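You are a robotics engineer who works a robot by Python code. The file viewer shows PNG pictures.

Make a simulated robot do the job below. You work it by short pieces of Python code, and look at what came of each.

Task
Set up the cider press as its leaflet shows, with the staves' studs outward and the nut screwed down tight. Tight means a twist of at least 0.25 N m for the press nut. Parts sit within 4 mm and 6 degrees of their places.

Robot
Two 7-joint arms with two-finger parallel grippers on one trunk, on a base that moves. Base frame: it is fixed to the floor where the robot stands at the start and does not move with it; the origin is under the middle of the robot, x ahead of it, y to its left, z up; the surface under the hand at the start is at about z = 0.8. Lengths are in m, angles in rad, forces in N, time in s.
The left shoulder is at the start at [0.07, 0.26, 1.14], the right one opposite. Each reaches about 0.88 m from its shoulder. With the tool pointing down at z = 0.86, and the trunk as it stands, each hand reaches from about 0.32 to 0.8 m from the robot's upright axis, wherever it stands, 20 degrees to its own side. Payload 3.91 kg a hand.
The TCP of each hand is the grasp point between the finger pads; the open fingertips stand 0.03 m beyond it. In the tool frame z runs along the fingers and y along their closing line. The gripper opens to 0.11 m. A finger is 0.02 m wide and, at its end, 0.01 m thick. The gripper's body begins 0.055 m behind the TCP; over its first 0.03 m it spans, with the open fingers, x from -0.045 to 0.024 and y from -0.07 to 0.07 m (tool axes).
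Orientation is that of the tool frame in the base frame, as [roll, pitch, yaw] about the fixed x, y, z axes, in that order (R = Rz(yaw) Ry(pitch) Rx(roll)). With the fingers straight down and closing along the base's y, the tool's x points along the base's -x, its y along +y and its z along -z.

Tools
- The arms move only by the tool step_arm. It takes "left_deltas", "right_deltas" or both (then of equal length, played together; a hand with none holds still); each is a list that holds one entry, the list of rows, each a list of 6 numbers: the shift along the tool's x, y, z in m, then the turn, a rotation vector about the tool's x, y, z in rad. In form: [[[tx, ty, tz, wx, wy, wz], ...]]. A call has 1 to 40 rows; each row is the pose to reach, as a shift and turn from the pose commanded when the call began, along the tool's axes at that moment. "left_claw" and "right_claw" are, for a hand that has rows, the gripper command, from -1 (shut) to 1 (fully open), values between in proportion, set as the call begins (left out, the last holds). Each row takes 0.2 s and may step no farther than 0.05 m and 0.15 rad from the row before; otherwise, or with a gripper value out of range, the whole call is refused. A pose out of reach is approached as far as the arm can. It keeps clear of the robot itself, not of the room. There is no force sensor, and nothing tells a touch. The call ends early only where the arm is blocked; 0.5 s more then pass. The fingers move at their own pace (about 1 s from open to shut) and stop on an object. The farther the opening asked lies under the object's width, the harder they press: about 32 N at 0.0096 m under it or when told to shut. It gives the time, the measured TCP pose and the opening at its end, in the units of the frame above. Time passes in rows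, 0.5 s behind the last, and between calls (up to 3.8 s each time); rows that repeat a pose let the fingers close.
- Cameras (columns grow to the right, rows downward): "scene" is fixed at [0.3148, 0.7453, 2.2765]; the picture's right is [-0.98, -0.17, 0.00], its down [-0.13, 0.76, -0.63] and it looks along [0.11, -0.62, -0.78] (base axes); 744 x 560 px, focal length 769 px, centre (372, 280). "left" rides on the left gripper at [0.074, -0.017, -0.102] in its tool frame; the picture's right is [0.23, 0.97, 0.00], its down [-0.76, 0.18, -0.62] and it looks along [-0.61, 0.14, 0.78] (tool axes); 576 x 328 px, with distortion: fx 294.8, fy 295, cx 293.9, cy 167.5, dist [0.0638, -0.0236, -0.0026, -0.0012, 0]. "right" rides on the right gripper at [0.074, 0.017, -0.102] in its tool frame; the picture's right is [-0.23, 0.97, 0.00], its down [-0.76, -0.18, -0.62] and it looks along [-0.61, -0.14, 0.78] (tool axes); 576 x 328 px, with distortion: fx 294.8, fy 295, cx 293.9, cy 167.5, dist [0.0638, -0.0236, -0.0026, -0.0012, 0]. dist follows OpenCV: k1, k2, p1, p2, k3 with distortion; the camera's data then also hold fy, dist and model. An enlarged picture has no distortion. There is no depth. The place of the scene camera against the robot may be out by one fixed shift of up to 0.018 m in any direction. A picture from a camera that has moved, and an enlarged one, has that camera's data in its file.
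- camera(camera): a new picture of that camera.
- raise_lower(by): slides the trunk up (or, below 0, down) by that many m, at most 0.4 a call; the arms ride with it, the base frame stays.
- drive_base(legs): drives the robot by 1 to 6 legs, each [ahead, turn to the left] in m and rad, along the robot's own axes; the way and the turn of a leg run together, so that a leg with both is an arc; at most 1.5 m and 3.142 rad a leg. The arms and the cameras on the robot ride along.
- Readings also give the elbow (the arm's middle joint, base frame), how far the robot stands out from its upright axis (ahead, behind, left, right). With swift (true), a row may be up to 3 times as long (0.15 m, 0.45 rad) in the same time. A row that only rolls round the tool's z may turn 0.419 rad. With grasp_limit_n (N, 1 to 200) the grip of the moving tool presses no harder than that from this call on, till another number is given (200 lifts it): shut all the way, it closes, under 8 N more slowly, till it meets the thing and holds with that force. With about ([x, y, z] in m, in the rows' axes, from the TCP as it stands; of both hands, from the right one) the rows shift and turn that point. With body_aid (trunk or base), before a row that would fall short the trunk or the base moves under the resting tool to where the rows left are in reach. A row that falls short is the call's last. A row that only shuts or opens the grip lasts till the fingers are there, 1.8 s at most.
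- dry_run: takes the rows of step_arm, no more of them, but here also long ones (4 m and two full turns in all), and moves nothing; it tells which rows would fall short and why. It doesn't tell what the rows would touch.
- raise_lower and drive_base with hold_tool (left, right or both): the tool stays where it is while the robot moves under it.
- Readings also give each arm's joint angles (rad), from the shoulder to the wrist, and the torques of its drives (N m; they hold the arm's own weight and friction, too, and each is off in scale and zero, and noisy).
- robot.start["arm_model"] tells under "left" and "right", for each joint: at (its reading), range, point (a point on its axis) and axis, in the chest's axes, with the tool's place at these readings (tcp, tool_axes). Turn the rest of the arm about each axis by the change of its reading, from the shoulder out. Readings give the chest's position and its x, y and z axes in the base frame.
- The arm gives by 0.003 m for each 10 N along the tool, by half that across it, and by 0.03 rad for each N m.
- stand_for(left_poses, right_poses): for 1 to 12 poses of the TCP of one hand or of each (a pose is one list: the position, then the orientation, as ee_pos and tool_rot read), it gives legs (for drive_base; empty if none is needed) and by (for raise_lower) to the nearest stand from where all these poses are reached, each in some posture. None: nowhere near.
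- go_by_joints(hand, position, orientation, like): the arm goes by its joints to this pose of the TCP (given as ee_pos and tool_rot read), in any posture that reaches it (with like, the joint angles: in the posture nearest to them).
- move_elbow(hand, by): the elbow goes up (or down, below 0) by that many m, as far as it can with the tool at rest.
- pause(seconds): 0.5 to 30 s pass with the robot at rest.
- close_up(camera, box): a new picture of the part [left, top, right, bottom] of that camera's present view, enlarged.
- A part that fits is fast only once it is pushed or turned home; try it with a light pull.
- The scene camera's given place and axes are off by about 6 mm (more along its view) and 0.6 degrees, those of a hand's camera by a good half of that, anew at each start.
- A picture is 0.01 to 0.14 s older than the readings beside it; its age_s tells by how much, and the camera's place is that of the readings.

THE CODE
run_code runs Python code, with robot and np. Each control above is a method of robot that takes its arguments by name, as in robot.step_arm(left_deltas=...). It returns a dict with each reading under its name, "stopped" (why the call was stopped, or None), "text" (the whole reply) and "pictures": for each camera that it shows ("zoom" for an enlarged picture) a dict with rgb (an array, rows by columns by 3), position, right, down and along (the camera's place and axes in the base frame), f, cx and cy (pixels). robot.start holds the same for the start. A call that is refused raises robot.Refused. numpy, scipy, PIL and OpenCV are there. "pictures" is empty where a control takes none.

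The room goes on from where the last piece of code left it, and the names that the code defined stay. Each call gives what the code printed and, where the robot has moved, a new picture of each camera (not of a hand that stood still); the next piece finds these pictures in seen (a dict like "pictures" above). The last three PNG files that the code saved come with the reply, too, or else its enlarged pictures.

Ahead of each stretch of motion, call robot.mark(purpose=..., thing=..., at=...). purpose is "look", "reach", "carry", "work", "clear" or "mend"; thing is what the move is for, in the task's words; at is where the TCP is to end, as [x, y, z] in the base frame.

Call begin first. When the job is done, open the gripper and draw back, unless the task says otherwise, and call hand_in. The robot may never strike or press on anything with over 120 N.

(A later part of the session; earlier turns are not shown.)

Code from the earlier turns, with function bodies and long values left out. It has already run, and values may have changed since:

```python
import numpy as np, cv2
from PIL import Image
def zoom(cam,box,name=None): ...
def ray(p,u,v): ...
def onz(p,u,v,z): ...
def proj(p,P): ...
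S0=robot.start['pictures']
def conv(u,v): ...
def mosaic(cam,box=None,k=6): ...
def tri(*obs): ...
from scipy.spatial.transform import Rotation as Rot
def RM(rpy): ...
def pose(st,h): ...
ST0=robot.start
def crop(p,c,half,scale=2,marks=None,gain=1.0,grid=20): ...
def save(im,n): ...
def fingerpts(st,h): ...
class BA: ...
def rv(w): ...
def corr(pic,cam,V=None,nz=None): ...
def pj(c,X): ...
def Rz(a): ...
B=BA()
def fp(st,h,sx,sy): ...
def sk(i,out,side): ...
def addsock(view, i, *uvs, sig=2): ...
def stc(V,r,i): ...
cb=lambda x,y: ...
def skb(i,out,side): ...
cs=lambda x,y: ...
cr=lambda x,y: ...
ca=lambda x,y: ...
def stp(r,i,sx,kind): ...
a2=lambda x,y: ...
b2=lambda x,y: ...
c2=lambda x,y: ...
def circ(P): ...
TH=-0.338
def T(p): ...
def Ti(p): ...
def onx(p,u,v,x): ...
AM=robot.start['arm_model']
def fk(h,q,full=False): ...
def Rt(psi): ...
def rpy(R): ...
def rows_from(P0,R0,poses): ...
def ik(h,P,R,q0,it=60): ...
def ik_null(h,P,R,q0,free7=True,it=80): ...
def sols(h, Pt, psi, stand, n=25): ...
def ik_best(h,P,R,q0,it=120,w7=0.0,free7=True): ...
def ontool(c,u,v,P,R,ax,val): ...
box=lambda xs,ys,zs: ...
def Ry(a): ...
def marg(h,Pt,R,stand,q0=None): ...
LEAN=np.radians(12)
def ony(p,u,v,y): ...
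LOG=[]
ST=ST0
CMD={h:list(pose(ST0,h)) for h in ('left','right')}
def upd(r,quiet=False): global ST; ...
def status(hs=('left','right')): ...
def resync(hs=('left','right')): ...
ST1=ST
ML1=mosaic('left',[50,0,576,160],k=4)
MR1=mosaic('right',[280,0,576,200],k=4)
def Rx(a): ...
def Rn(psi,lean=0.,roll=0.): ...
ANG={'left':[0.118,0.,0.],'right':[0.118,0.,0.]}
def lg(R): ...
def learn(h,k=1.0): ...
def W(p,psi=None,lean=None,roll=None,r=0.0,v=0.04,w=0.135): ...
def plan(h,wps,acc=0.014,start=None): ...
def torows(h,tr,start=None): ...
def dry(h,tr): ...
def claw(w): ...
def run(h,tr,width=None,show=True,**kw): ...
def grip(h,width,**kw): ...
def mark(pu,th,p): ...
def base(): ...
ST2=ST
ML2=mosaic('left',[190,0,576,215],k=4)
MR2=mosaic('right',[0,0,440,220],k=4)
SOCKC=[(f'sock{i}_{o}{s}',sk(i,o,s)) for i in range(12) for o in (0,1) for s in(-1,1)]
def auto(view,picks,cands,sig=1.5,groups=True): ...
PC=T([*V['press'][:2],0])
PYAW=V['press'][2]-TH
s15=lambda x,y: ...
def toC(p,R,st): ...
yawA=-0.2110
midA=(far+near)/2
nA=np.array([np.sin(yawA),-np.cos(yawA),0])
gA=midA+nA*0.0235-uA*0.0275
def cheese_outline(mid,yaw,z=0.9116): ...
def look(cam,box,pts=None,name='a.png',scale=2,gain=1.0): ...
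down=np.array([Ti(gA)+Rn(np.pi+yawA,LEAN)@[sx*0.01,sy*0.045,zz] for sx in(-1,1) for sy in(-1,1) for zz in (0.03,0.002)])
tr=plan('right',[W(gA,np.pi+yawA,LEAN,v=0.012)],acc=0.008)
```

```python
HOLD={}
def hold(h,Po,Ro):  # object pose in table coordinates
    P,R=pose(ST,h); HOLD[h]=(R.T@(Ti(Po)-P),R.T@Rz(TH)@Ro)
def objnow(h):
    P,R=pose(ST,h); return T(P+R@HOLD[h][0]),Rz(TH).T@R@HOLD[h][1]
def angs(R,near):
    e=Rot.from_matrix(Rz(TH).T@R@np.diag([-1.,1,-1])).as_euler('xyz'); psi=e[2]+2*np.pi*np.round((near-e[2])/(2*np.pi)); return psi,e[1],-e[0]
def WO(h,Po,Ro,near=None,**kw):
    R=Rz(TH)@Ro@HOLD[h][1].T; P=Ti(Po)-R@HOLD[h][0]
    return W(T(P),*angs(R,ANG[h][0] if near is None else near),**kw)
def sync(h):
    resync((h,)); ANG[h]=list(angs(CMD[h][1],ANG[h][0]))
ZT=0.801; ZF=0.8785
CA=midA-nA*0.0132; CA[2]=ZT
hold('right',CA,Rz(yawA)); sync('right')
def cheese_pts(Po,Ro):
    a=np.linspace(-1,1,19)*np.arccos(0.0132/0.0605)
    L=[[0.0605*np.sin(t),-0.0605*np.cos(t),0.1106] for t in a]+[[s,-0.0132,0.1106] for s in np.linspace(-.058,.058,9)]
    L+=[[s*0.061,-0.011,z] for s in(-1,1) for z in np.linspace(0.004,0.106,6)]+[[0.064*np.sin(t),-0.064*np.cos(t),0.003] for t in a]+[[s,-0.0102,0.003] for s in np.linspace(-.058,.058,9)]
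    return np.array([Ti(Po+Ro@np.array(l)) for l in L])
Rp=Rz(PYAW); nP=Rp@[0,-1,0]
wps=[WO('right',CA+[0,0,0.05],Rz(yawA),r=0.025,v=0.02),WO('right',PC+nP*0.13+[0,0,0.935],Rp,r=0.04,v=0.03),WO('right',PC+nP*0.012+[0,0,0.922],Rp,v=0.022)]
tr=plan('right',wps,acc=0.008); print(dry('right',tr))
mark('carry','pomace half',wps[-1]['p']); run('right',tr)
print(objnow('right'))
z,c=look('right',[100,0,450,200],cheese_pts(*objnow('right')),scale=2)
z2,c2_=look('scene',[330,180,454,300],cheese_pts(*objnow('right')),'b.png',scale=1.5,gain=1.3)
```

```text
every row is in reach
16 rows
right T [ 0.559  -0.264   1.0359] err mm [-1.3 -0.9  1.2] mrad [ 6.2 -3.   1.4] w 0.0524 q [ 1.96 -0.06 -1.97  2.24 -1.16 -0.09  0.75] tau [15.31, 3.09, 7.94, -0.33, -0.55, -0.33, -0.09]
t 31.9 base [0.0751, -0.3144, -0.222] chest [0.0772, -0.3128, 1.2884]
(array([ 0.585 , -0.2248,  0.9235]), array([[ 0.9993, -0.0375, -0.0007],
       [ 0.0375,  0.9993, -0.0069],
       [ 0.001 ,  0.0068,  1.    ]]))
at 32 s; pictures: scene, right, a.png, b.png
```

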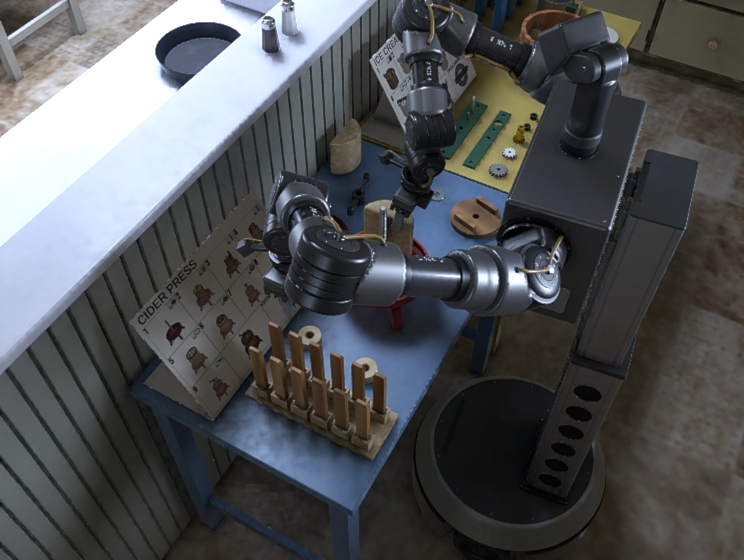

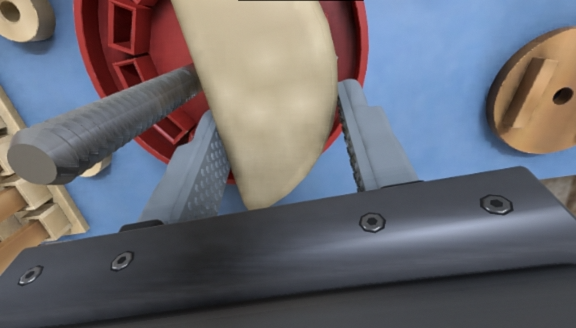

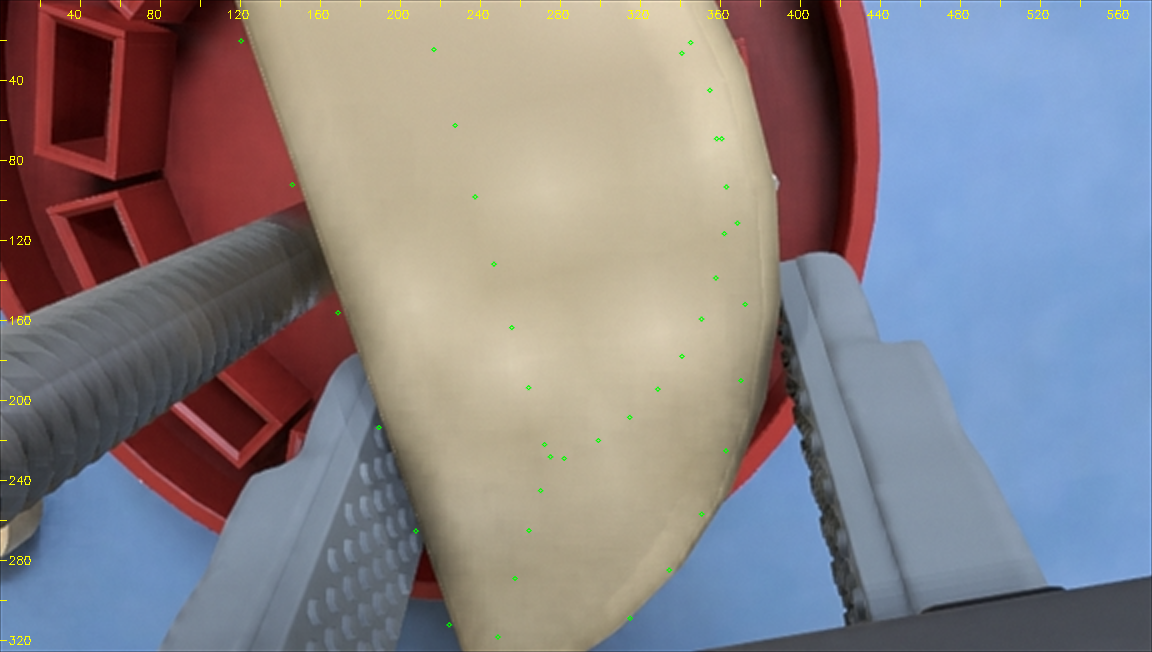

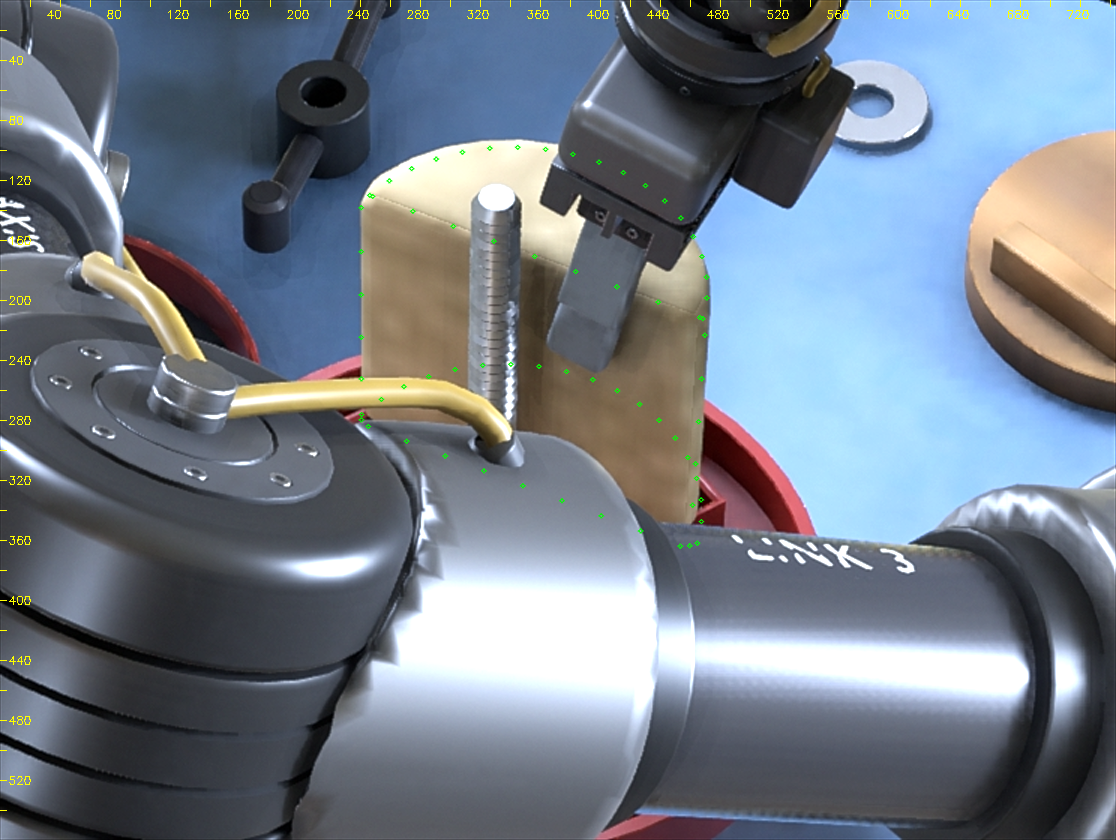

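```python
MOUNT={}
for h in ('left','right'):
    Ps=[];Rs=[]
    for st,pc in ((ST0,S0[h]),(ST1,ML1 if h=='left' else MR1),(ST2,ML2 if h=='left' else MR2)):
        P,R=pose(st,h); Rc=np.stack([pc['right'],pc['down'],pc['along']],1); Ps.append(R.T@(pc['position']-P)); Rs.append(R.T@Rc)
    print(h,np.array(Ps),[(lg(Rs[0].T@x)*1000).round(1) for x in Rs]); MOUNT[h]=(Ps[0],Rot.from_matrix(Rs[0]).as_matrix())
def frompic(h,pc):
    Rc=Rot.from_matrix(np.stack([pc['right'],pc['down'],pc['along']],1)).as_matrix(); R=Rc@MOUNT[h][1].T; return pc['position']-R@MOUNT[h][0],R
r=robot.camera(camera='right'); print(r['text']); print(r.keys())
P,R=pose(ST,'right')
for pc in (ST['pictures'].get('right'),seen['right'],z,r['pictures']['right']):
    if pc is None: continue
    P2,R2_=frompic('right',pc); print((T(P2-P)*1000).round(1),(T(lg(R2_@R.T))*1000).round(1),pc['age_s'])
```

```text
left [[ 0.0738 -0.0165 -0.1016]
 [ 0.0734 -0.0181 -0.1027]
 [ 0.0745 -0.0178 -0.1012]] [array([ 0., -0.,  0.]), array([1. , 1.7, 0.7]), array([-0.4,  1.2,  1.3])]
right [[ 0.0744  0.0171 -0.1017]
 [ 0.0745  0.0182 -0.1028]
 [ 0.0749  0.0169 -0.1025]] [array([-0., -0., -0.]), array([-0.3, -1.4,  2.3]), array([ 1.6, -0.4,  2.5])]
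taken
dict_keys(['stopped', 'text', 'taken', 'pictures'])
[ 0.8 -0.2 -0.9] [-1.8  1.2  1.4] 0.026
[ 0.8 -0.2 -0.9] [-1.8  1.2  1.4] 0.026
[ 0.8 -0.2 -0.9] [-1.8  1.2  1.4] 0.026
at 32 s; pictures: none, as the robot has not moved
```

```python
print(np.array([l['left_ee_pos']+l['left_tool_rot'] for l in LOG[2:]]))
# nominal mount: average, mirrored
Fm=np.diag([1,-1,1.]);Fc=np.diag([-1,1,1.]);Ps=[];Rs=[]
for h in ('left','right'):
    for st,pc in ((ST0,S0[h]),(ST1,ML1 if h=='left' else MR1),(ST2,ML2 if h=='left' else MR2)):
        P,R=pose(st,h); Rc=R.T@np.stack([pc['right'],pc['down'],pc['along']],1); p=R.T@(pc['position']-P)
        if h=='left': p=Fm@p; Rc=Fm@Rc@Fc
        Ps.append(p);Rs.append(Rc)
pm=np.mean(Ps,0);Rm=Rot.from_matrix(Rs).mean().as_matrix(); MOUNT={'right':(pm,Rm),'left':(Fm@pm,Fm@Rm@Fc)}; print(pm,Rm)
Po,Ro=objnow('right'); s2=lambda x,y:((x-.5)/2,(y-.5)/2)
loc=lambda uv:(Ro.T@(T(onz(c,*s2(*uv),Po[2]+0.1106))-Po)).round(4)
print('flat',[loc(p) for p in [(247,0),(308,184),(370,385),(415,520),(458,650)]])
print('arc',[(loc(p),np.linalg.norm(loc(p)[:2]).round(4)) for p in [(720,50),(755,190),(763,290),(755,390),(735,460),(690,545)]],'seam',(Ro.T@(T(onz(c,*s2(775,183),Po[2]+0.101))-Po)).round(4))
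cf=corr(seen['right'],'right'); print('spindle top',T(onz(cf,33,162,1.084)),PC)
sp=np.array([[*B.V()['press'][:2],zz]+0.008*np.array([np.cos(a),np.sin(a),0]) for zz in (0.95,1.0,1.05,1.08) for a in np.linspace(0,6.28,16)])
z,c=look('right',[0,0,260,200],np.r_[sp,[f(B.V()) for _,f in SOCKC]],scale=2.5,gain=1.3)
```

```text
[[ 0.6042 -0.0947  1.1309  3.139   0.002  -0.338 ]
 [ 0.6038 -0.0945  1.1306  3.141   0.002  -0.34  ]
 [ 0.6037 -0.0934  1.1298  3.139   0.002  -0.34  ]
 [ 0.6035 -0.0945  1.1305  3.141   0.002  -0.34  ]
 [ 0.6035 -0.0946  1.1302  3.141   0.002  -0.34  ]
 [ 0.6034 -0.0944  1.1304  3.141   0.002  -0.34  ]
 [ 0.6038 -0.0946  1.13    3.139   0.002  -0.34  ]]
[ 0.0743  0.0174 -0.1021] [[-0.2276 -0.7619 -0.6063]
 [ 0.9738 -0.1778 -0.1421]
 [ 0.0005 -0.6228  0.7824]]
flat [array([ 0.0323, -0.0153,  0.1107]), array([ 0.0141, -0.015 ,  0.1107]), array([-0.0091, -0.014 ,  0.1107]), array([-0.0275, -0.0137,  0.1107]), array([-0.0476, -0.0133,  0.1107])]
arc [(array([ 0.0173, -0.0617,  0.111 ]), np.float64(0.0641)), (array([ 0.003, -0.063,  0.111]), np.float64(0.0631)), (array([-0.0078, -0.0621,  0.111 ]), np.float64(0.0626)), (array([-0.0193, -0.0593,  0.111 ]), np.float64(0.0624)), (array([-0.0277, -0.0554,  0.111 ]), np.float64(0.0619)), (array([-0.0381, -0.0477,  0.111 ]), np.float64(0.061))] seam [ 0.002  -0.066   0.1015]
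spindle top [ 0.5857 -0.2126  1.084 ] [ 0.5854 -0.2123  0.    ]
at 32 s; pictures: a.png
```

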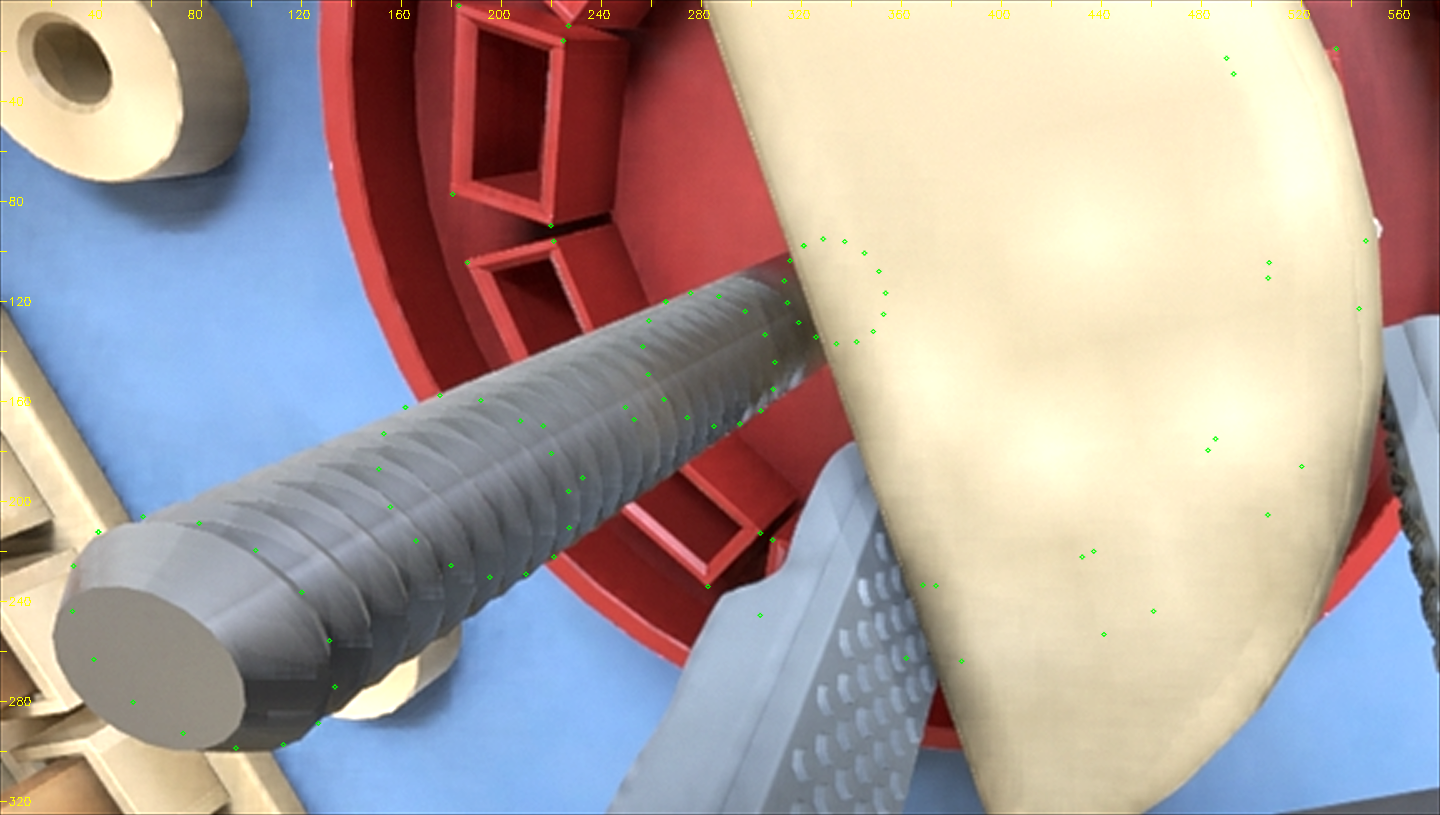

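```python
hold('right',Po+Ro@[0.0018,-0.0014,0],Ro@Rz(-0.022)); sync('right')
wps=[WO('right',PC+nP*0.0003+[0,0,0.917],Rp,r=0.004,v=0.008),WO('right',PC+nP*0.0003+[0,0,ZF+0.0005],Rp,v=0.008)]
tr=plan('right',wps,acc=0.005); print(dry('right',tr))
mark('carry','pomace half',wps[-1]['p']); run('right',tr)
print(objnow('right'))
z,c=look('right',[60,0,410,200],cheese_pts(PC+[0,0,ZF],Rp),scale=2)
z2,c2_=look('scene',[330,180,454,300],cheese_pts(PC+[0,0,ZF],Rp),'b.png',scale=1.5,gain=1.3)
```

```text
every row is in reach
9 rows
right T [ 0.5581 -0.2491  0.9916] err mm [ 0.1  1.2 -0.1] mrad [ 0.   0.  -0.1] w 0.0524 q [ 1.85 -0.13 -2.03  2.15 -1.15 -0.18  0.71] tau [14.95, 3.07, 8.16, -0.17, -0.39, -0.42, -0.12]
t 34.0 base [0.0751, -0.3144, -0.222] chest [0.0771, -0.3127, 1.2884]
(array([ 0.5851, -0.2115,  0.8789]), array([[ 0.9994, -0.036 ,  0.    ],
       [ 0.036 ,  0.9994,  0.    ],
       [ 0.    , -0.    ,  1.    ]]))
at 34 s; pictures: scene, right, a.png, b.png
```

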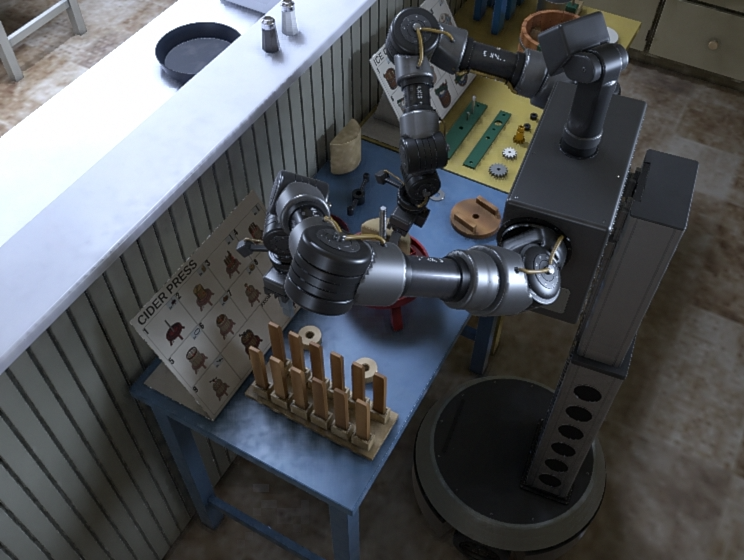

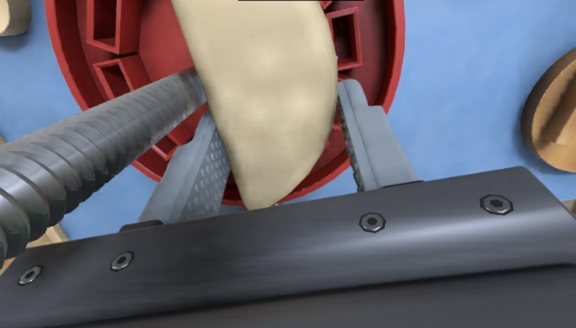

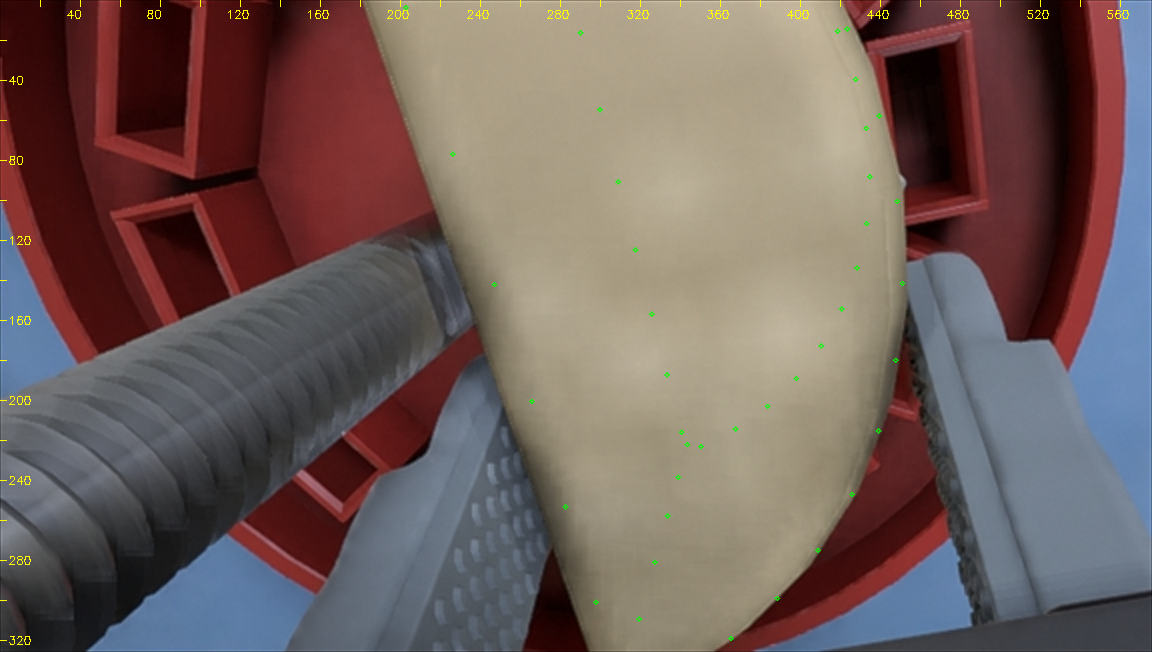

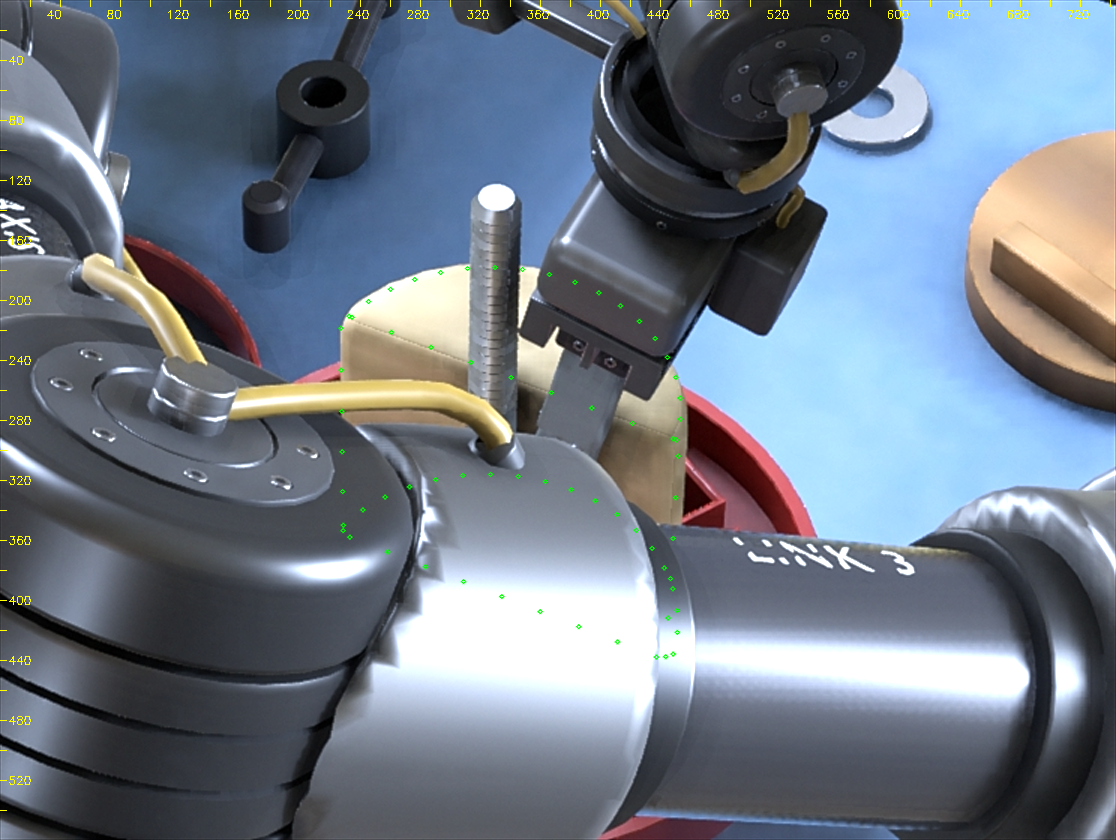

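```python
p=T(CMD['right'][0])+[0.001,-0.0014,-0.0015]
mark('carry','pomace half',p); run('right',plan('right',[W(p,v=0.003)]))
mark('clear','pomace half',p); grip('right',0.066)
z,c=look('right',[60,0,410,200],cheese_pts(PC+[0,0,ZF],Rp),scale=2)
```

```text
1 rows
right T [ 0.5591 -0.2489  0.9926] err mm [0.6 2.7 2.4] mrad [ 3.5 -2.   2.8] w 0.0524 q [ 1.85 -0.12 -2.03  2.15 -1.15 -0.18  0.71] tau [13.89, 3.4, 5.42, 0.36, -0.78, -0.14, -0.13]
t 34.5 base [0.0751, -0.3144, -0.22] chest [0.0765, -0.3121, 1.2889]
1 rows
right T [ 0.5592 -0.2518  0.9896] err mm [-0.2 -0.1 -0.6] mrad [-3.  -3.3  1.5] w 0.0659 q [ 1.85 -0.12 -2.04  2.15 -1.15 -0.18  0.7 ] tau [13.98, 2.05, 6.68, 0.2, -0.32, -0.12, -0.06]
t 35.6 base [0.0751, -0.3144, -0.222] chest [0.0765, -0.3122, 1.2888]
at 36 s; pictures: scene, right, a.png
```

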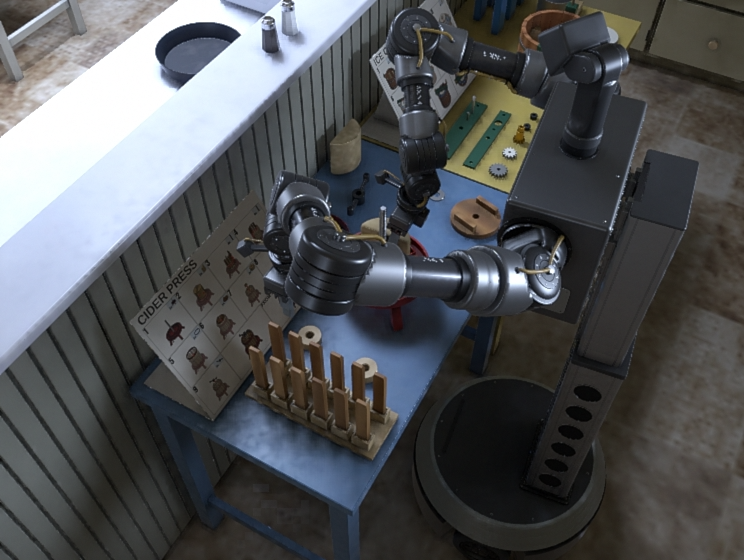

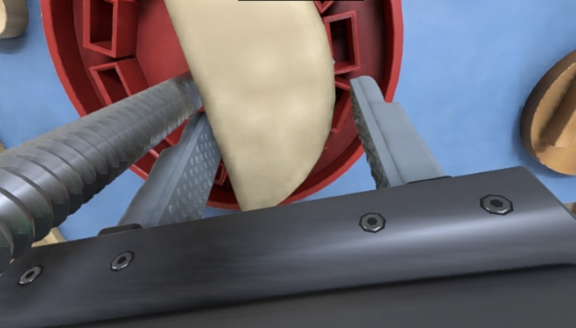

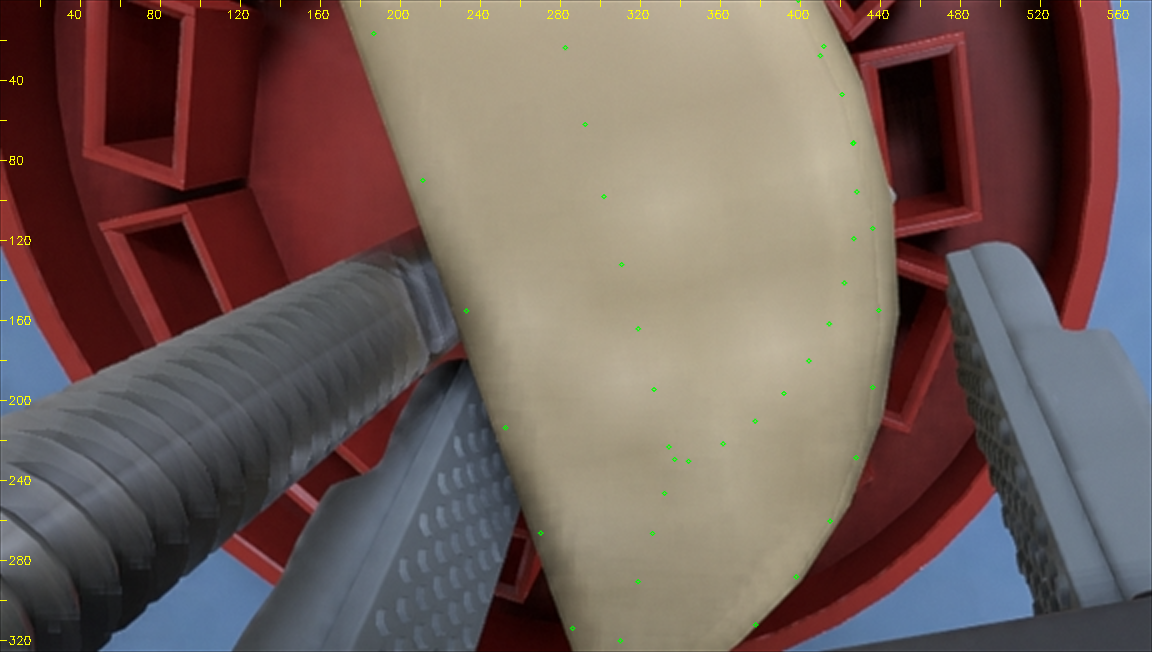

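```python
V=B.V(); sm=T(V['seamT']); print(sm,T(V['chB_l']))
yawB=-np.pi/2; CB=np.array([sm[0]+0.0645,sm[1],ZT]); uB=np.array([np.cos(yawB),np.sin(yawB),0]); nB=np.array([np.sin(yawB),-np.cos(yawB),0])
gB=CB+nB*0.0367-uB*0.0275; gB[2]=0.9135; print(gB)
st=base()
m,q7,q=marg('right',gB,Rt(1.5*np.pi)@Ry(-LEAN),st); P,R,ax,pt=fk('right',q,True)
toT=lambda p:Rz(st[2])@p+[st[0],st[1],st[3]]
print(m,q.round(2),'j6',toT(pt[5]),Rz(st[2])@ax[5],'j5',toT(pt[4]),Rz(st[2])@ax[4],'elbow',toT(pt[3]))
sync('right'); p0=T(CMD['right'][0]); tz=T(CMD['right'][1][:,2])
pre=gB+[-0.004,0.078,0.004]
wps=[W(p0-tz*0.06,r=0.02,v=0.015),W([0.60,-0.34,1.06],np.pi*1.08,LEAN*0.6,0,r=0.04,v=0.035),W([0.79,-0.44,0.955],1.5*np.pi,-LEAN,0,r=0.04,v=0.035),W(pre,v=0.018)]
tr=plan('right',wps,acc=0.01); print(len(tr),dry('right',tr))
q=np.array(ST['right_joint angles'])
for p,R,a in tr:
    q,ok=ik('right',*toC(p,R,st),q); print(T(p).round(3),np.round(a,2),toT(fk('right',q,True)[3][5]).round(3),ok)
```

```text
[ 0.8495 -0.5604  0.9027] [ 0.8987 -0.5016  0.9115]
[ 0.8773 -0.5329  0.9135]
0.26 [ 1.51  0.18 -2.28  0.61 -1.21  0.36 -2.5 ] j6 [ 0.8773 -0.4934  1.0994] [ 0.8011  0.5854 -0.1244] j5 [ 0.8608 -0.4566  1.1656] [ 0.5592 -0.658   0.5043] elbow [ 0.652  -0.524   1.2476]
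23 every row is in reach
[ 0.558 -0.252  0.994] [ 3.2   0.21 -0.01] [ 0.518 -0.252  1.18 ] True
[ 0.555 -0.252  1.007] [ 3.2   0.21 -0.01] [ 0.515 -0.252  1.192] True
[ 0.552 -0.252  1.021] [ 3.2   0.21 -0.01] [ 0.512 -0.252  1.207] True
[ 0.55  -0.252  1.036] [ 3.21  0.21 -0.01] [ 0.509 -0.252  1.222] True
[ 0.556 -0.267  1.05 ] [ 3.24  0.2  -0.01] [ 0.518 -0.269  1.236] True
[ 0.572 -0.294  1.054] [ 3.29  0.17 -0.01] [ 0.54  -0.298  1.241] True
[ 0.591 -0.322  1.056] [ 3.37  0.14 -0.  ] [ 0.564 -0.328  1.244] True
[ 0.612 -0.344  1.052] [ 3.48  0.1  -0.  ] [ 0.593 -0.35   1.241] True
[ 0.631 -0.356  1.043] [ 3.61  0.07 -0.  ] [ 0.619 -0.362  1.232] True
[ 0.649 -0.366  1.033] [3.73 0.04 0.  ] [ 0.643 -0.37   1.223] True
[ 0.667 -0.375  1.023] [3.86 0.01 0.  ] [ 0.666 -0.376  1.213] True
[ 0.685 -0.385  1.013] [ 3.99 -0.03  0.  ] [ 0.689 -0.381  1.203] True
[ 0.704 -0.395  1.003] [ 4.11 -0.06  0.  ] [ 0.71  -0.386  1.192] True
[ 0.722 -0.404  0.993] [ 4.24 -0.09  0.  ] [ 0.729 -0.389  1.182] True
[ 0.74  -0.414  0.983] [ 4.36 -0.12  0.  ] [ 0.748 -0.392  1.171] True
[ 0.758 -0.423  0.973] [ 4.49 -0.15  0.  ] [ 0.764 -0.395  1.16 ] True
[ 0.779 -0.433  0.961] [ 4.61 -0.18  0.  ] [ 0.783 -0.399  1.148] True
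[ 0.806 -0.442  0.948] [ 4.69 -0.2   0.  ] [ 0.807 -0.403  1.134] True
[ 0.826 -0.446  0.939] [ 4.71 -0.21  0.  ] [ 0.826 -0.407  1.125] True
[ 0.841 -0.449  0.932] [ 4.71 -0.21  0.  ] [ 0.841 -0.41   1.118] True
[ 0.857 -0.452  0.925] [ 4.71 -0.21  0.  ] [ 0.857 -0.412  1.111] True
[ 0.869 -0.454  0.919] [ 4.71 -0.21  0.  ] [ 0.869 -0.415  1.105] True
[ 0.873 -0.455  0.918] [ 4.71 -0.21  0.  ] [ 0.873 -0.415  1.103] True
at 36 s; pictures: scene
```

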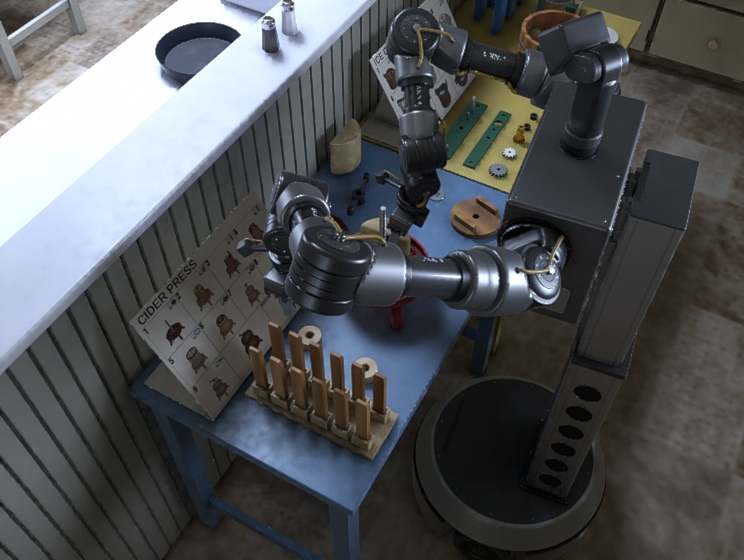

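```python
pl=ST1['pictures']['left']; pr=ST1['pictures']['right']
save(np.concatenate([crop(pl,(40,265),(40,60),8,grid=10),crop(pr,(30,265),(40,60),8,grid=10),crop(pr,(540,265),(40,60),8,grid=10)],1),'a.png')
zz=zoom('scene',[250,60,374,153]); save(zz['rgb'],'b.png')
zw=zoom('scene',[370,110,480,240]); save(np.clip(zw['rgb']*1.5,0,255).astype(np.uint8),'c.png')
```

```text
Traceback (most recent call last):
  File "code41", line 2, in <module>
    pl=ST1['pictures']['left']; pr=ST1['pictures']['right']
       ~~~~~~~~~~~~~~~^^^^^^^^
KeyError: 'left'
at 36 s; pictures: none, as the robot has not moved
```

```python
import os
print(sorted(os.listdir('.'))); print(ST1['pictures'].keys())
```

```text
['.link', '.mark', '.new', '.shown', 'a.png', 'b.png', 'c.png', 'det.png', 'f.png', 'flat.png', 'l1.png', 'leaf.png', 'ml.png', 'ml0.png', 'mr0.png', 'ms0.png', 'ms0b.png', 'now.json', 'parts.png', 'pics', 'printed.txt', 'r1.png', 'rack.png']
dict_keys([])
at 36 s; pictures: none, as the robot has not moved
```

```python
fs=sorted(os.listdir('pics')); print(len(fs)); print([f for f in fs if 'zoom' not in f][:80])
```

```text
360
['000_left.json', '000_left.png', '000_right.json', '000_right.png', '000_scene.json', '000_scene.png', '001_left.json', '001_left.png', '001_right.json', '001_right.png', '001_scene.json', '001_scene.png', '005_scene.json', '005_scene.png', '016_scene.json', '016_scene.png', '032_right.json', '032_right.png', '048_left.json', '048_left.png', '061_left.json', '061_left.png', '069_left.json', '069_left.png', '069_right.json', '069_right.png', '069_scene.json', '069_scene.png', '072_left.json', '072_left.png', '072_right.json', '072_right.png', '072_scene.json', '072_scene.png', '073_scene.json', '073_scene.png', '078_left.json', '078_left.png', '091_right.json',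 '091_right.png', '102_left.json', '102_left.png', '102_right.json', '102_right.png', '102_scene.json', '102_scene.png', '105_left.json', '105_left.png', '105_right.json', '105_right.png', '105_scene.json', '105_scene.png', '106_left.json', '106_left.png', '116_right.json', '116_right.png', '129_scene.json', '129_scene.png', '133_left.json', '133_left.png', '133_right.json', '133_right.png', '133_scene.json', '133_scene.png', '134_scene.json', '134_scene.png', '139_right.json', '139_right.png', '146_left.json', '146_left.png', '146_right.json', '146_right.png', '146_scene.json', '146_scene.png', '150_left.json', '150_left.png', '150_right.json', '150_right.png', '150_scene.json', '150_scene.png']
at 36 s; pictures: none, as the robot has not moved
```

```python
import json
def load(n):
    p=dict(S0[n.split('_')[1]]); p['rgb']=np.array(Image.open(f'pics/{n}.png').convert('RGB')); return p
pl=load('072_left'); pr=load('072_right')
for k in ('position','right','down','along'): pl[k]=ML1[k]; pr[k]=MR1[k]
save(np.concatenate([crop(pl,(40,265),(40,60),8,grid=10),crop(pr,(30,265),(40,60),8,grid=10),crop(pr,(540,265),(40,60),8,grid=10)],1),'a.png')
zz=zoom('scene',[250,60,374,153]); save(zz['rgb'],'b.png')
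zw=zoom('scene',[370,110,480,240]); save(np.clip(zw['rgb']*1.5,0,255).astype(np.uint8),'c.png')
```

```text
at 36 s; pictures: a.png, b.png, c.png
```

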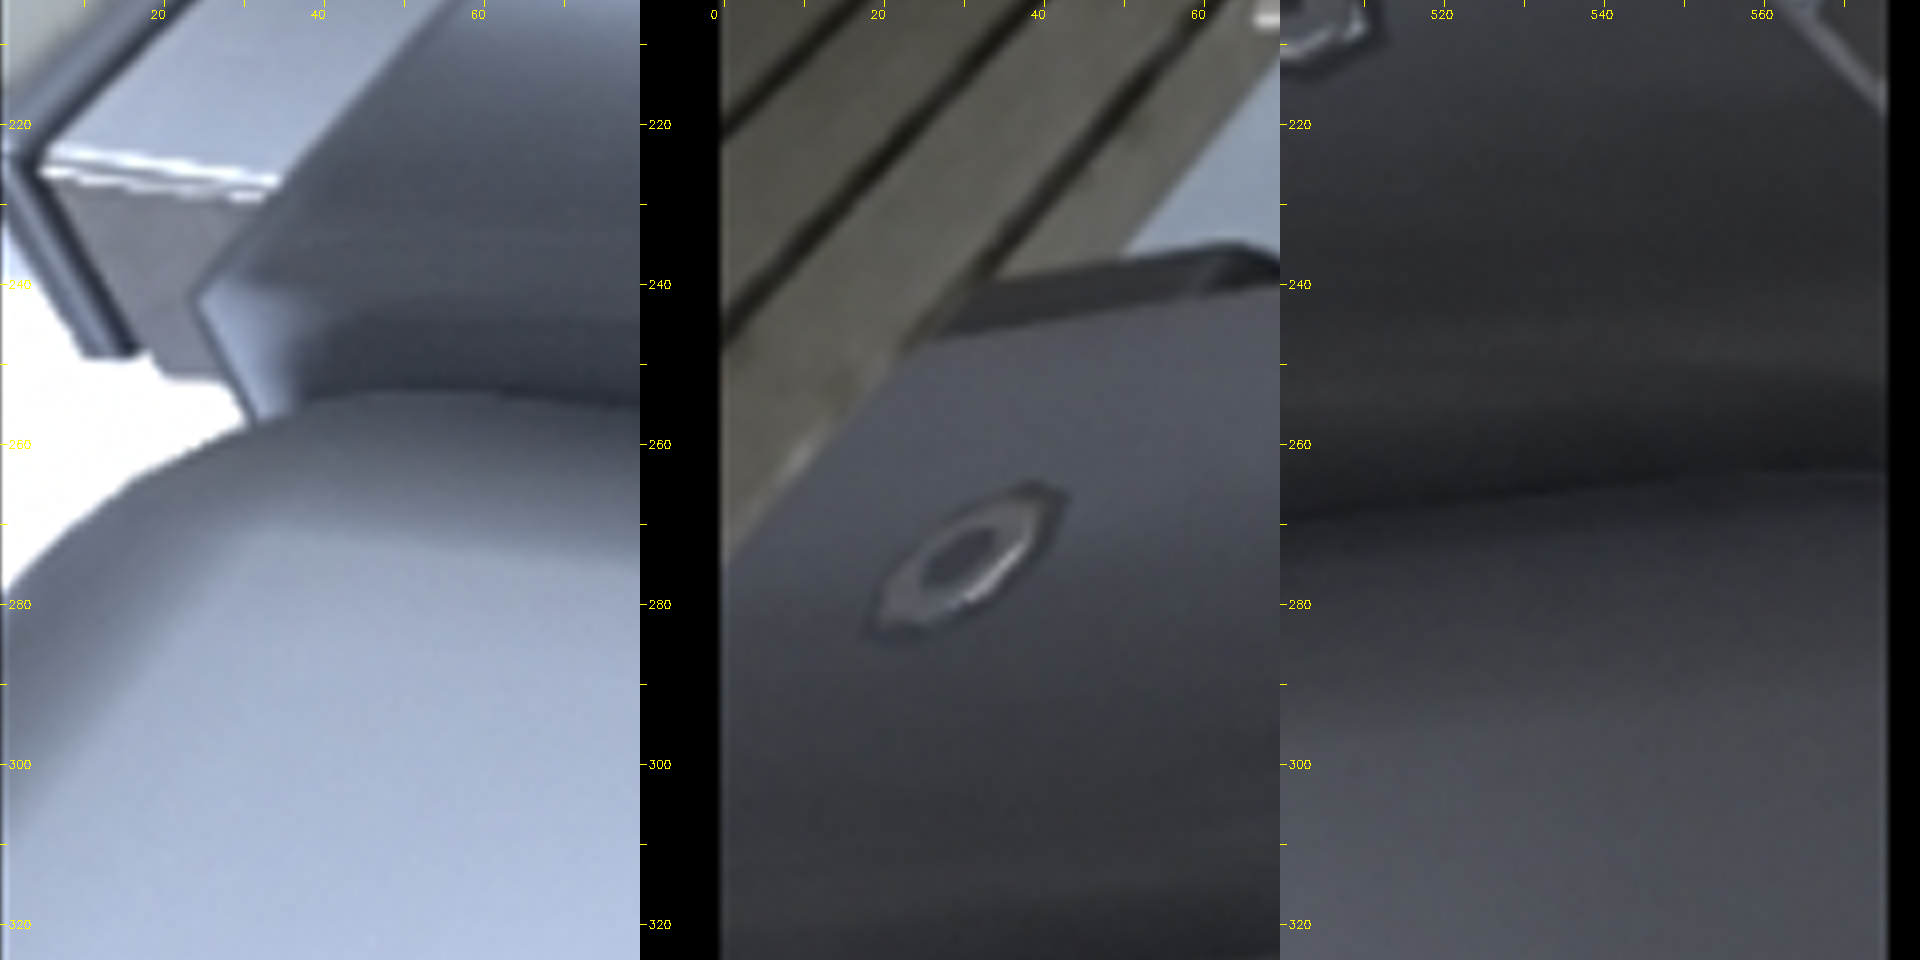

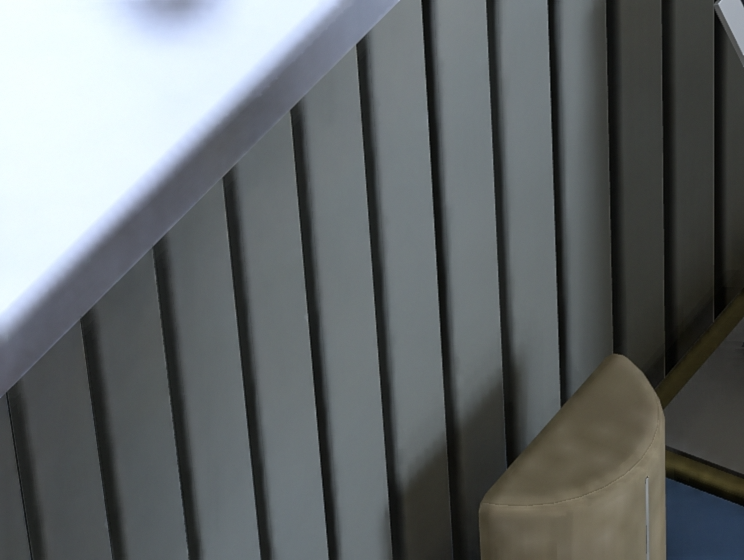

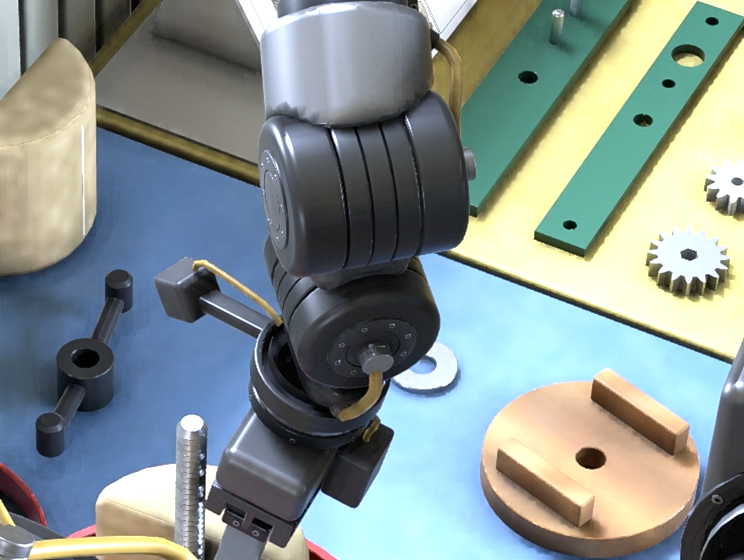

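```python
cz=corr(zz,'scene'); cl=corr(pl,'left')
def lip(uvS,uvL):
    o1=T(cz['position']);d1=T(ray(cz,*uvS));o2=T(cl['position']);d2=T(ray(cl,*uvL))
    t=np.linalg.solve(np.array([[d1[0],-d2[0]],[d1[2],-d2[2]]]),(o2-o1)[[0,2]]); return (o1+t[0]*d1).round(3),(o2+t[1]*d2).round(3)
for v in (235,238,241): print('top',v,lip((165,172),(2,v)))
for v in (215,222,230): print('low',v,lip((224,178),(1,v)))
print('R1 bound',[onx(corr(pr,'right'),1,272,x).round(3) for x in (0.92,0.94,0.96)])
print([onx(cz,224,178,x).round(3) for x in (0.92,0.93,0.94,0.95)])
print(Rz(base()[2])@fk('right',np.array(ST['right_joint angles']),True)[2][5])
```

```text
top 235 (array([ 0.909, -0.311,  1.213]), array([ 0.909, -0.515,  1.213]))
top 238 (array([ 0.903, -0.303,  1.221]), array([ 0.903, -0.509,  1.221]))
top 241 (array([ 0.897, -0.295,  1.228]), array([ 0.897, -0.503,  1.228]))
low 215 (array([ 0.911, -0.35 ,  1.184]), array([ 0.911, -0.536,  1.184]))
low 222 (array([ 0.895, -0.328,  1.204]), array([ 0.895, -0.519,  1.204]))
low 230 (array([ 0.879, -0.306,  1.225]), array([ 0.879, -0.502,  1.225]))
R1 bound [array([ 0.92 , -1.175,  1.155]), array([ 0.94 , -1.201,  1.141]), array([ 0.96 , -1.228,  1.126])]
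[array([ 0.92 , -0.362,  1.172]), array([ 0.93 , -0.376,  1.16 ]), array([ 0.94 , -0.389,  1.147]), array([ 0.95 , -0.403,  1.134])]
[-0.6726  0.7252 -0.1476]
at 36 s; pictures: none, as the robot has not moved
```

```python
def lipclear(q,st,h='right'):
    P,R,ax,pt=fk(h,q,True); d=np.array([0.783,0,0.621]); out=[]
    for j in (4,5):
        c=Rz(st[2])@pt[j]+[st[0],st[1],st[3]]; a=Rz(st[2])@ax[j]; k=abs(a@d)
        out.append(2.331/1.61-(c@d+0.044*k+0.035*np.sqrt(1-k*k)-0.003))
    return np.round(out,3)
st0=base()
for cz_ in (1.29,1.2,1.14,1.08,1.0):
    for roll in (0,-0.06,0.06):
        st=(*st0[:3],cz_)
        m,q7,q=marg('right',gB,Rt(1.5*np.pi)@Ry(-LEAN)@Rx(roll),st)
        print(cz_,roll,m,q.round(2),lipclear(q,st),(Rt(1.5*np.pi)@Ry(-LEAN)@Rx(roll))[:,2].round(2))
```

```text
1.29 0 0.26 [ 1.51  0.18 -2.28  0.61 -1.21  0.37 -2.5 ] [-0.003  0.028] [-0.   -0.21 -0.98]
1.29 -0.06 0.3 [ 1.54  0.26 -2.2   0.78 -1.17  0.22 -2.43] [0.002 0.037] [ 0.06 -0.21 -0.98]
1.29 0.06 0.03 [ 1.48  0.08 -2.53  0.44 -1.16  0.66 -2.49] [0.003 0.02 ] [-0.06 -0.21 -0.98]
1.2 0 0.21 [ 1.72  0.23 -2.33  0.83 -1.26  0.43 -2.42] [0.002 0.029] [-0.   -0.21 -0.98]
1.2 -0.06 0.25 [ 1.74  0.29 -2.28  0.96 -1.22  0.31 -2.35] [0.009 0.038] [ 0.06 -0.21 -0.98]
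1.2 0.06 0.15 [ 1.68  0.16 -2.42  0.66 -1.3   0.58 -2.52] [-0.003  0.019] [-0.06 -0.21 -0.98]
1.14 0 0.17 [ 1.84  0.23 -2.38  0.88 -1.3   0.52 -2.43] [0.008 0.029] [-0.   -0.21 -0.98]
1.14 -0.06 0.21 [ 1.87  0.28 -2.33  1.   -1.26  0.41 -2.35] [0.015 0.038] [ 0.06 -0.21 -0.98]
1.14 0.06 0.09 [ 1.8   0.15 -2.47  0.71 -1.35  0.66 -2.53] [0.002 0.019] [-0.06 -0.21 -0.98]
1.08 0 0.11 [ 1.94  0.19 -2.45  0.86 -1.35  0.64 -2.48] [0.014 0.028] [-0.   -0.21 -0.98]
1.08 -0.06 0.16 [ 1.98  0.26 -2.39  0.99 -1.3   0.52 -2.39] [0.022 0.038] [ 0.06 -0.21 -0.98]
1.08 0.06 None [ 1.89  0.1  -2.57  0.66 -1.42  0.8  -2.63] [0.008 0.018] [-0.06 -0.21 -0.98]
1.0 0 None [ 2.02  0.08 -2.57  0.65 -1.47  0.88 -2.71] [0.02  0.024] [-0.   -0.21 -0.98]
1.0 -0.06 0.06 [ 2.09  0.17 -2.5   0.87 -1.39  0.71 -2.53] [0.03  0.036] [ 0.06 -0.21 -0.98]
1.0 0.06 None [ 2.07  0.02 -2.57  0.73 -1.33  1.16 -2.62] [0.027 0.019] [-0.06 -0.21 -0.98]
at 36 s; pictures: none, as the robot has not moved
```

```python
def swivel(h,P,R,q,steps=14,d=0.06):
    lo,hi=np.array(AM[h]['range']).T; out=[q]
    for s in (1,-1):
        qq=q.copy(); prev=None
        for _ in range(steps):
            p,Rc,ax,pt=fk(h,qq,True); J=np.r_[np.cross(ax,p-pt).T,0.3*ax.T]; n=np.linalg.svd(J)[2][-1]
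            n=n*s*np.sign(n[2]) if prev is None else n*np.sign(n@prev)
            prev=n; q2=qq+n*d*2
            if np.any(q2<lo) or np.any(q2>hi): break
            qq,ok=ik(h,P,R,q2)
            if not ok: break
            out.append(qq) if s>0 else out.insert(0,qq)
    return out
gB2=gB+[0,-0.003,-0.015]
for cz_ in (1.29,1.2,1.14):
    st=(*st0[:3],cz_); R=Rt(1.5*np.pi)@Ry(-LEAN)
    m,q7,q=marg('right',gB2,R,st); print(cz_)
    for qq in swivel('right',*toC(Ti(gB2),Rz(TH)@R,st),q): print('  ',qq.round(2),lipclear(qq,st),'elbow z',(fk('right',qq,True)[3][3][2]+cz_).round(3))
for cz_ in (1.2,1.14): print(marg('left',[0.601,0.111,1.13],Rt(np.pi),(*st0[:3],cz_)),marg('right',[0.613,-0.177,1.05],Rt(np.pi)@Ry(-LEAN),(*st0[:3],cz_)),marg('right',[0.6,-0.34,1.06],Rt(np.pi)@Ry(LEAN*.5),(*st0[:3],cz_)))
```

```text
1.29
   [ 1.55  0.16 -2.54  0.73 -0.98  0.52 -2.28] [0.021 0.04 ] elbow z 1.257
   [ 1.53  0.17 -2.48  0.69 -1.04  0.49 -2.34] [0.017 0.039] elbow z 1.251
   [ 1.51  0.17 -2.41  0.64 -1.09  0.45 -2.4 ] [0.013 0.038] elbow z 1.245
   [ 1.49  0.17 -2.35  0.6  -1.14  0.42 -2.46] [0.01  0.038] elbow z 1.239
   [ 1.47  0.17 -2.28  0.54 -1.19  0.38 -2.52] [0.007 0.037] elbow z 1.233
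   [ 1.45  0.16 -2.22  0.49 -1.23  0.34 -2.58] [0.004 0.036] elbow z 1.227
   [ 1.43  0.15 -2.16  0.43 -1.27  0.3  -2.65] [0.002 0.036] elbow z 1.222
   [ 1.42  0.13 -2.11  0.36 -1.3   0.27 -2.71] [-0.     0.035] elbow z 1.216
   [ 1.4   0.11 -2.08  0.28 -1.32  0.26 -2.76] [-0.     0.035] elbow z 1.21
   [ 1.39  0.08 -2.11  0.21 -1.32  0.29 -2.8 ] [0.001 0.035] elbow z 1.205
   [ 1.37  0.05 -2.17  0.15 -1.32  0.36 -2.81] [0.003 0.035] elbow z 1.198
   [ 1.36  0.03 -2.24  0.11 -1.31  0.43 -2.8 ] [0.006 0.035] elbow z 1.192
   [ 1.35  0.01 -2.32  0.07 -1.3   0.51 -2.79] [0.009 0.035] elbow z 1.185
   [ 1.33 -0.01 -2.4   0.04 -1.29  0.59 -2.78] [0.013 0.035] elbow z 1.178
1.2
   [ 1.75  0.21 -2.52  0.91 -1.07  0.54 -2.28] [0.022 0.041] elbow z 1.243
   [ 1.73  0.22 -2.45  0.88 -1.14  0.5  -2.33] [0.018 0.04 ] elbow z 1.237
   [ 1.71  0.23 -2.38  0.85 -1.19  0.45 -2.38] [0.014 0.039] elbow z 1.23
   [ 1.69  0.24 -2.31  0.81 -1.25  0.41 -2.43] [0.01  0.038] elbow z 1.224
   [ 1.67  0.24 -2.24  0.77 -1.3   0.36 -2.48] [0.006 0.037] elbow z 1.217
   [ 1.65  0.25 -2.17  0.74 -1.35  0.3  -2.52] [0.003 0.037] elbow z 1.211
   [ 1.63  0.25 -2.09  0.7  -1.39  0.25 -2.57] [-0.     0.036] elbow z 1.205
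   [ 1.61  0.25 -2.02  0.66 -1.43  0.19 -2.61] [-0.003  0.036] elbow z 1.2
1.14
   [ 1.86  0.22 -2.5   0.94 -1.16  0.58 -2.33] [0.024 0.04 ] elbow z 1.222
   [ 1.84  0.23 -2.43  0.91 -1.23  0.54 -2.38] [0.019 0.039] elbow z 1.215
   [ 1.81  0.24 -2.37  0.88 -1.29  0.49 -2.43] [0.015 0.038] elbow z 1.209
   [ 1.79  0.25 -2.3   0.84 -1.34  0.44 -2.47] [0.011 0.037] elbow z 1.202
   [ 1.77  0.25 -2.22  0.8  -1.39  0.39 -2.51] [0.007 0.037] elbow z 1.195
   [ 1.75  0.26 -2.15  0.76 -1.44  0.33 -2.56] [0.004 0.036] elbow z 1.189
(np.float64(0.23), np.float64(-0.56), array([ 2.4854,  0.6854, -2.3039,  1.9739, -1.2377,  0.5829, -0.5573])) (np.float64(0.28), np.float64(0.33), array([ 2.1325, -0.125 , -2.0201,  1.5876, -0.9552,  0.7483,  0.3283])) (np.float64(0.27), np.float64(0.48), array([ 2.3   ,  0.2425, -2.0505,  2.2403, -0.972 ,  0.2992,  0.4821]))
(np.float64(0.19), np.float64(-0.65), array([ 2.6106,  0.6176, -2.3506,  1.8766, -1.2808,  0.7345, -0.65  ])) (np.float64(0.28), np.float64(0.32), array([ 2.2655, -0.1248, -2.0285,  1.5526, -0.9368,  0.8988,  0.3195])) (np.float64(0.32), np.float64(0.44), array([ 2.4297,  0.2733, -2.0102,  2.19  , -0.9886,  0.4758,  0.4364]))
at 36 s; pictures: none, as the robot has not moved
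```

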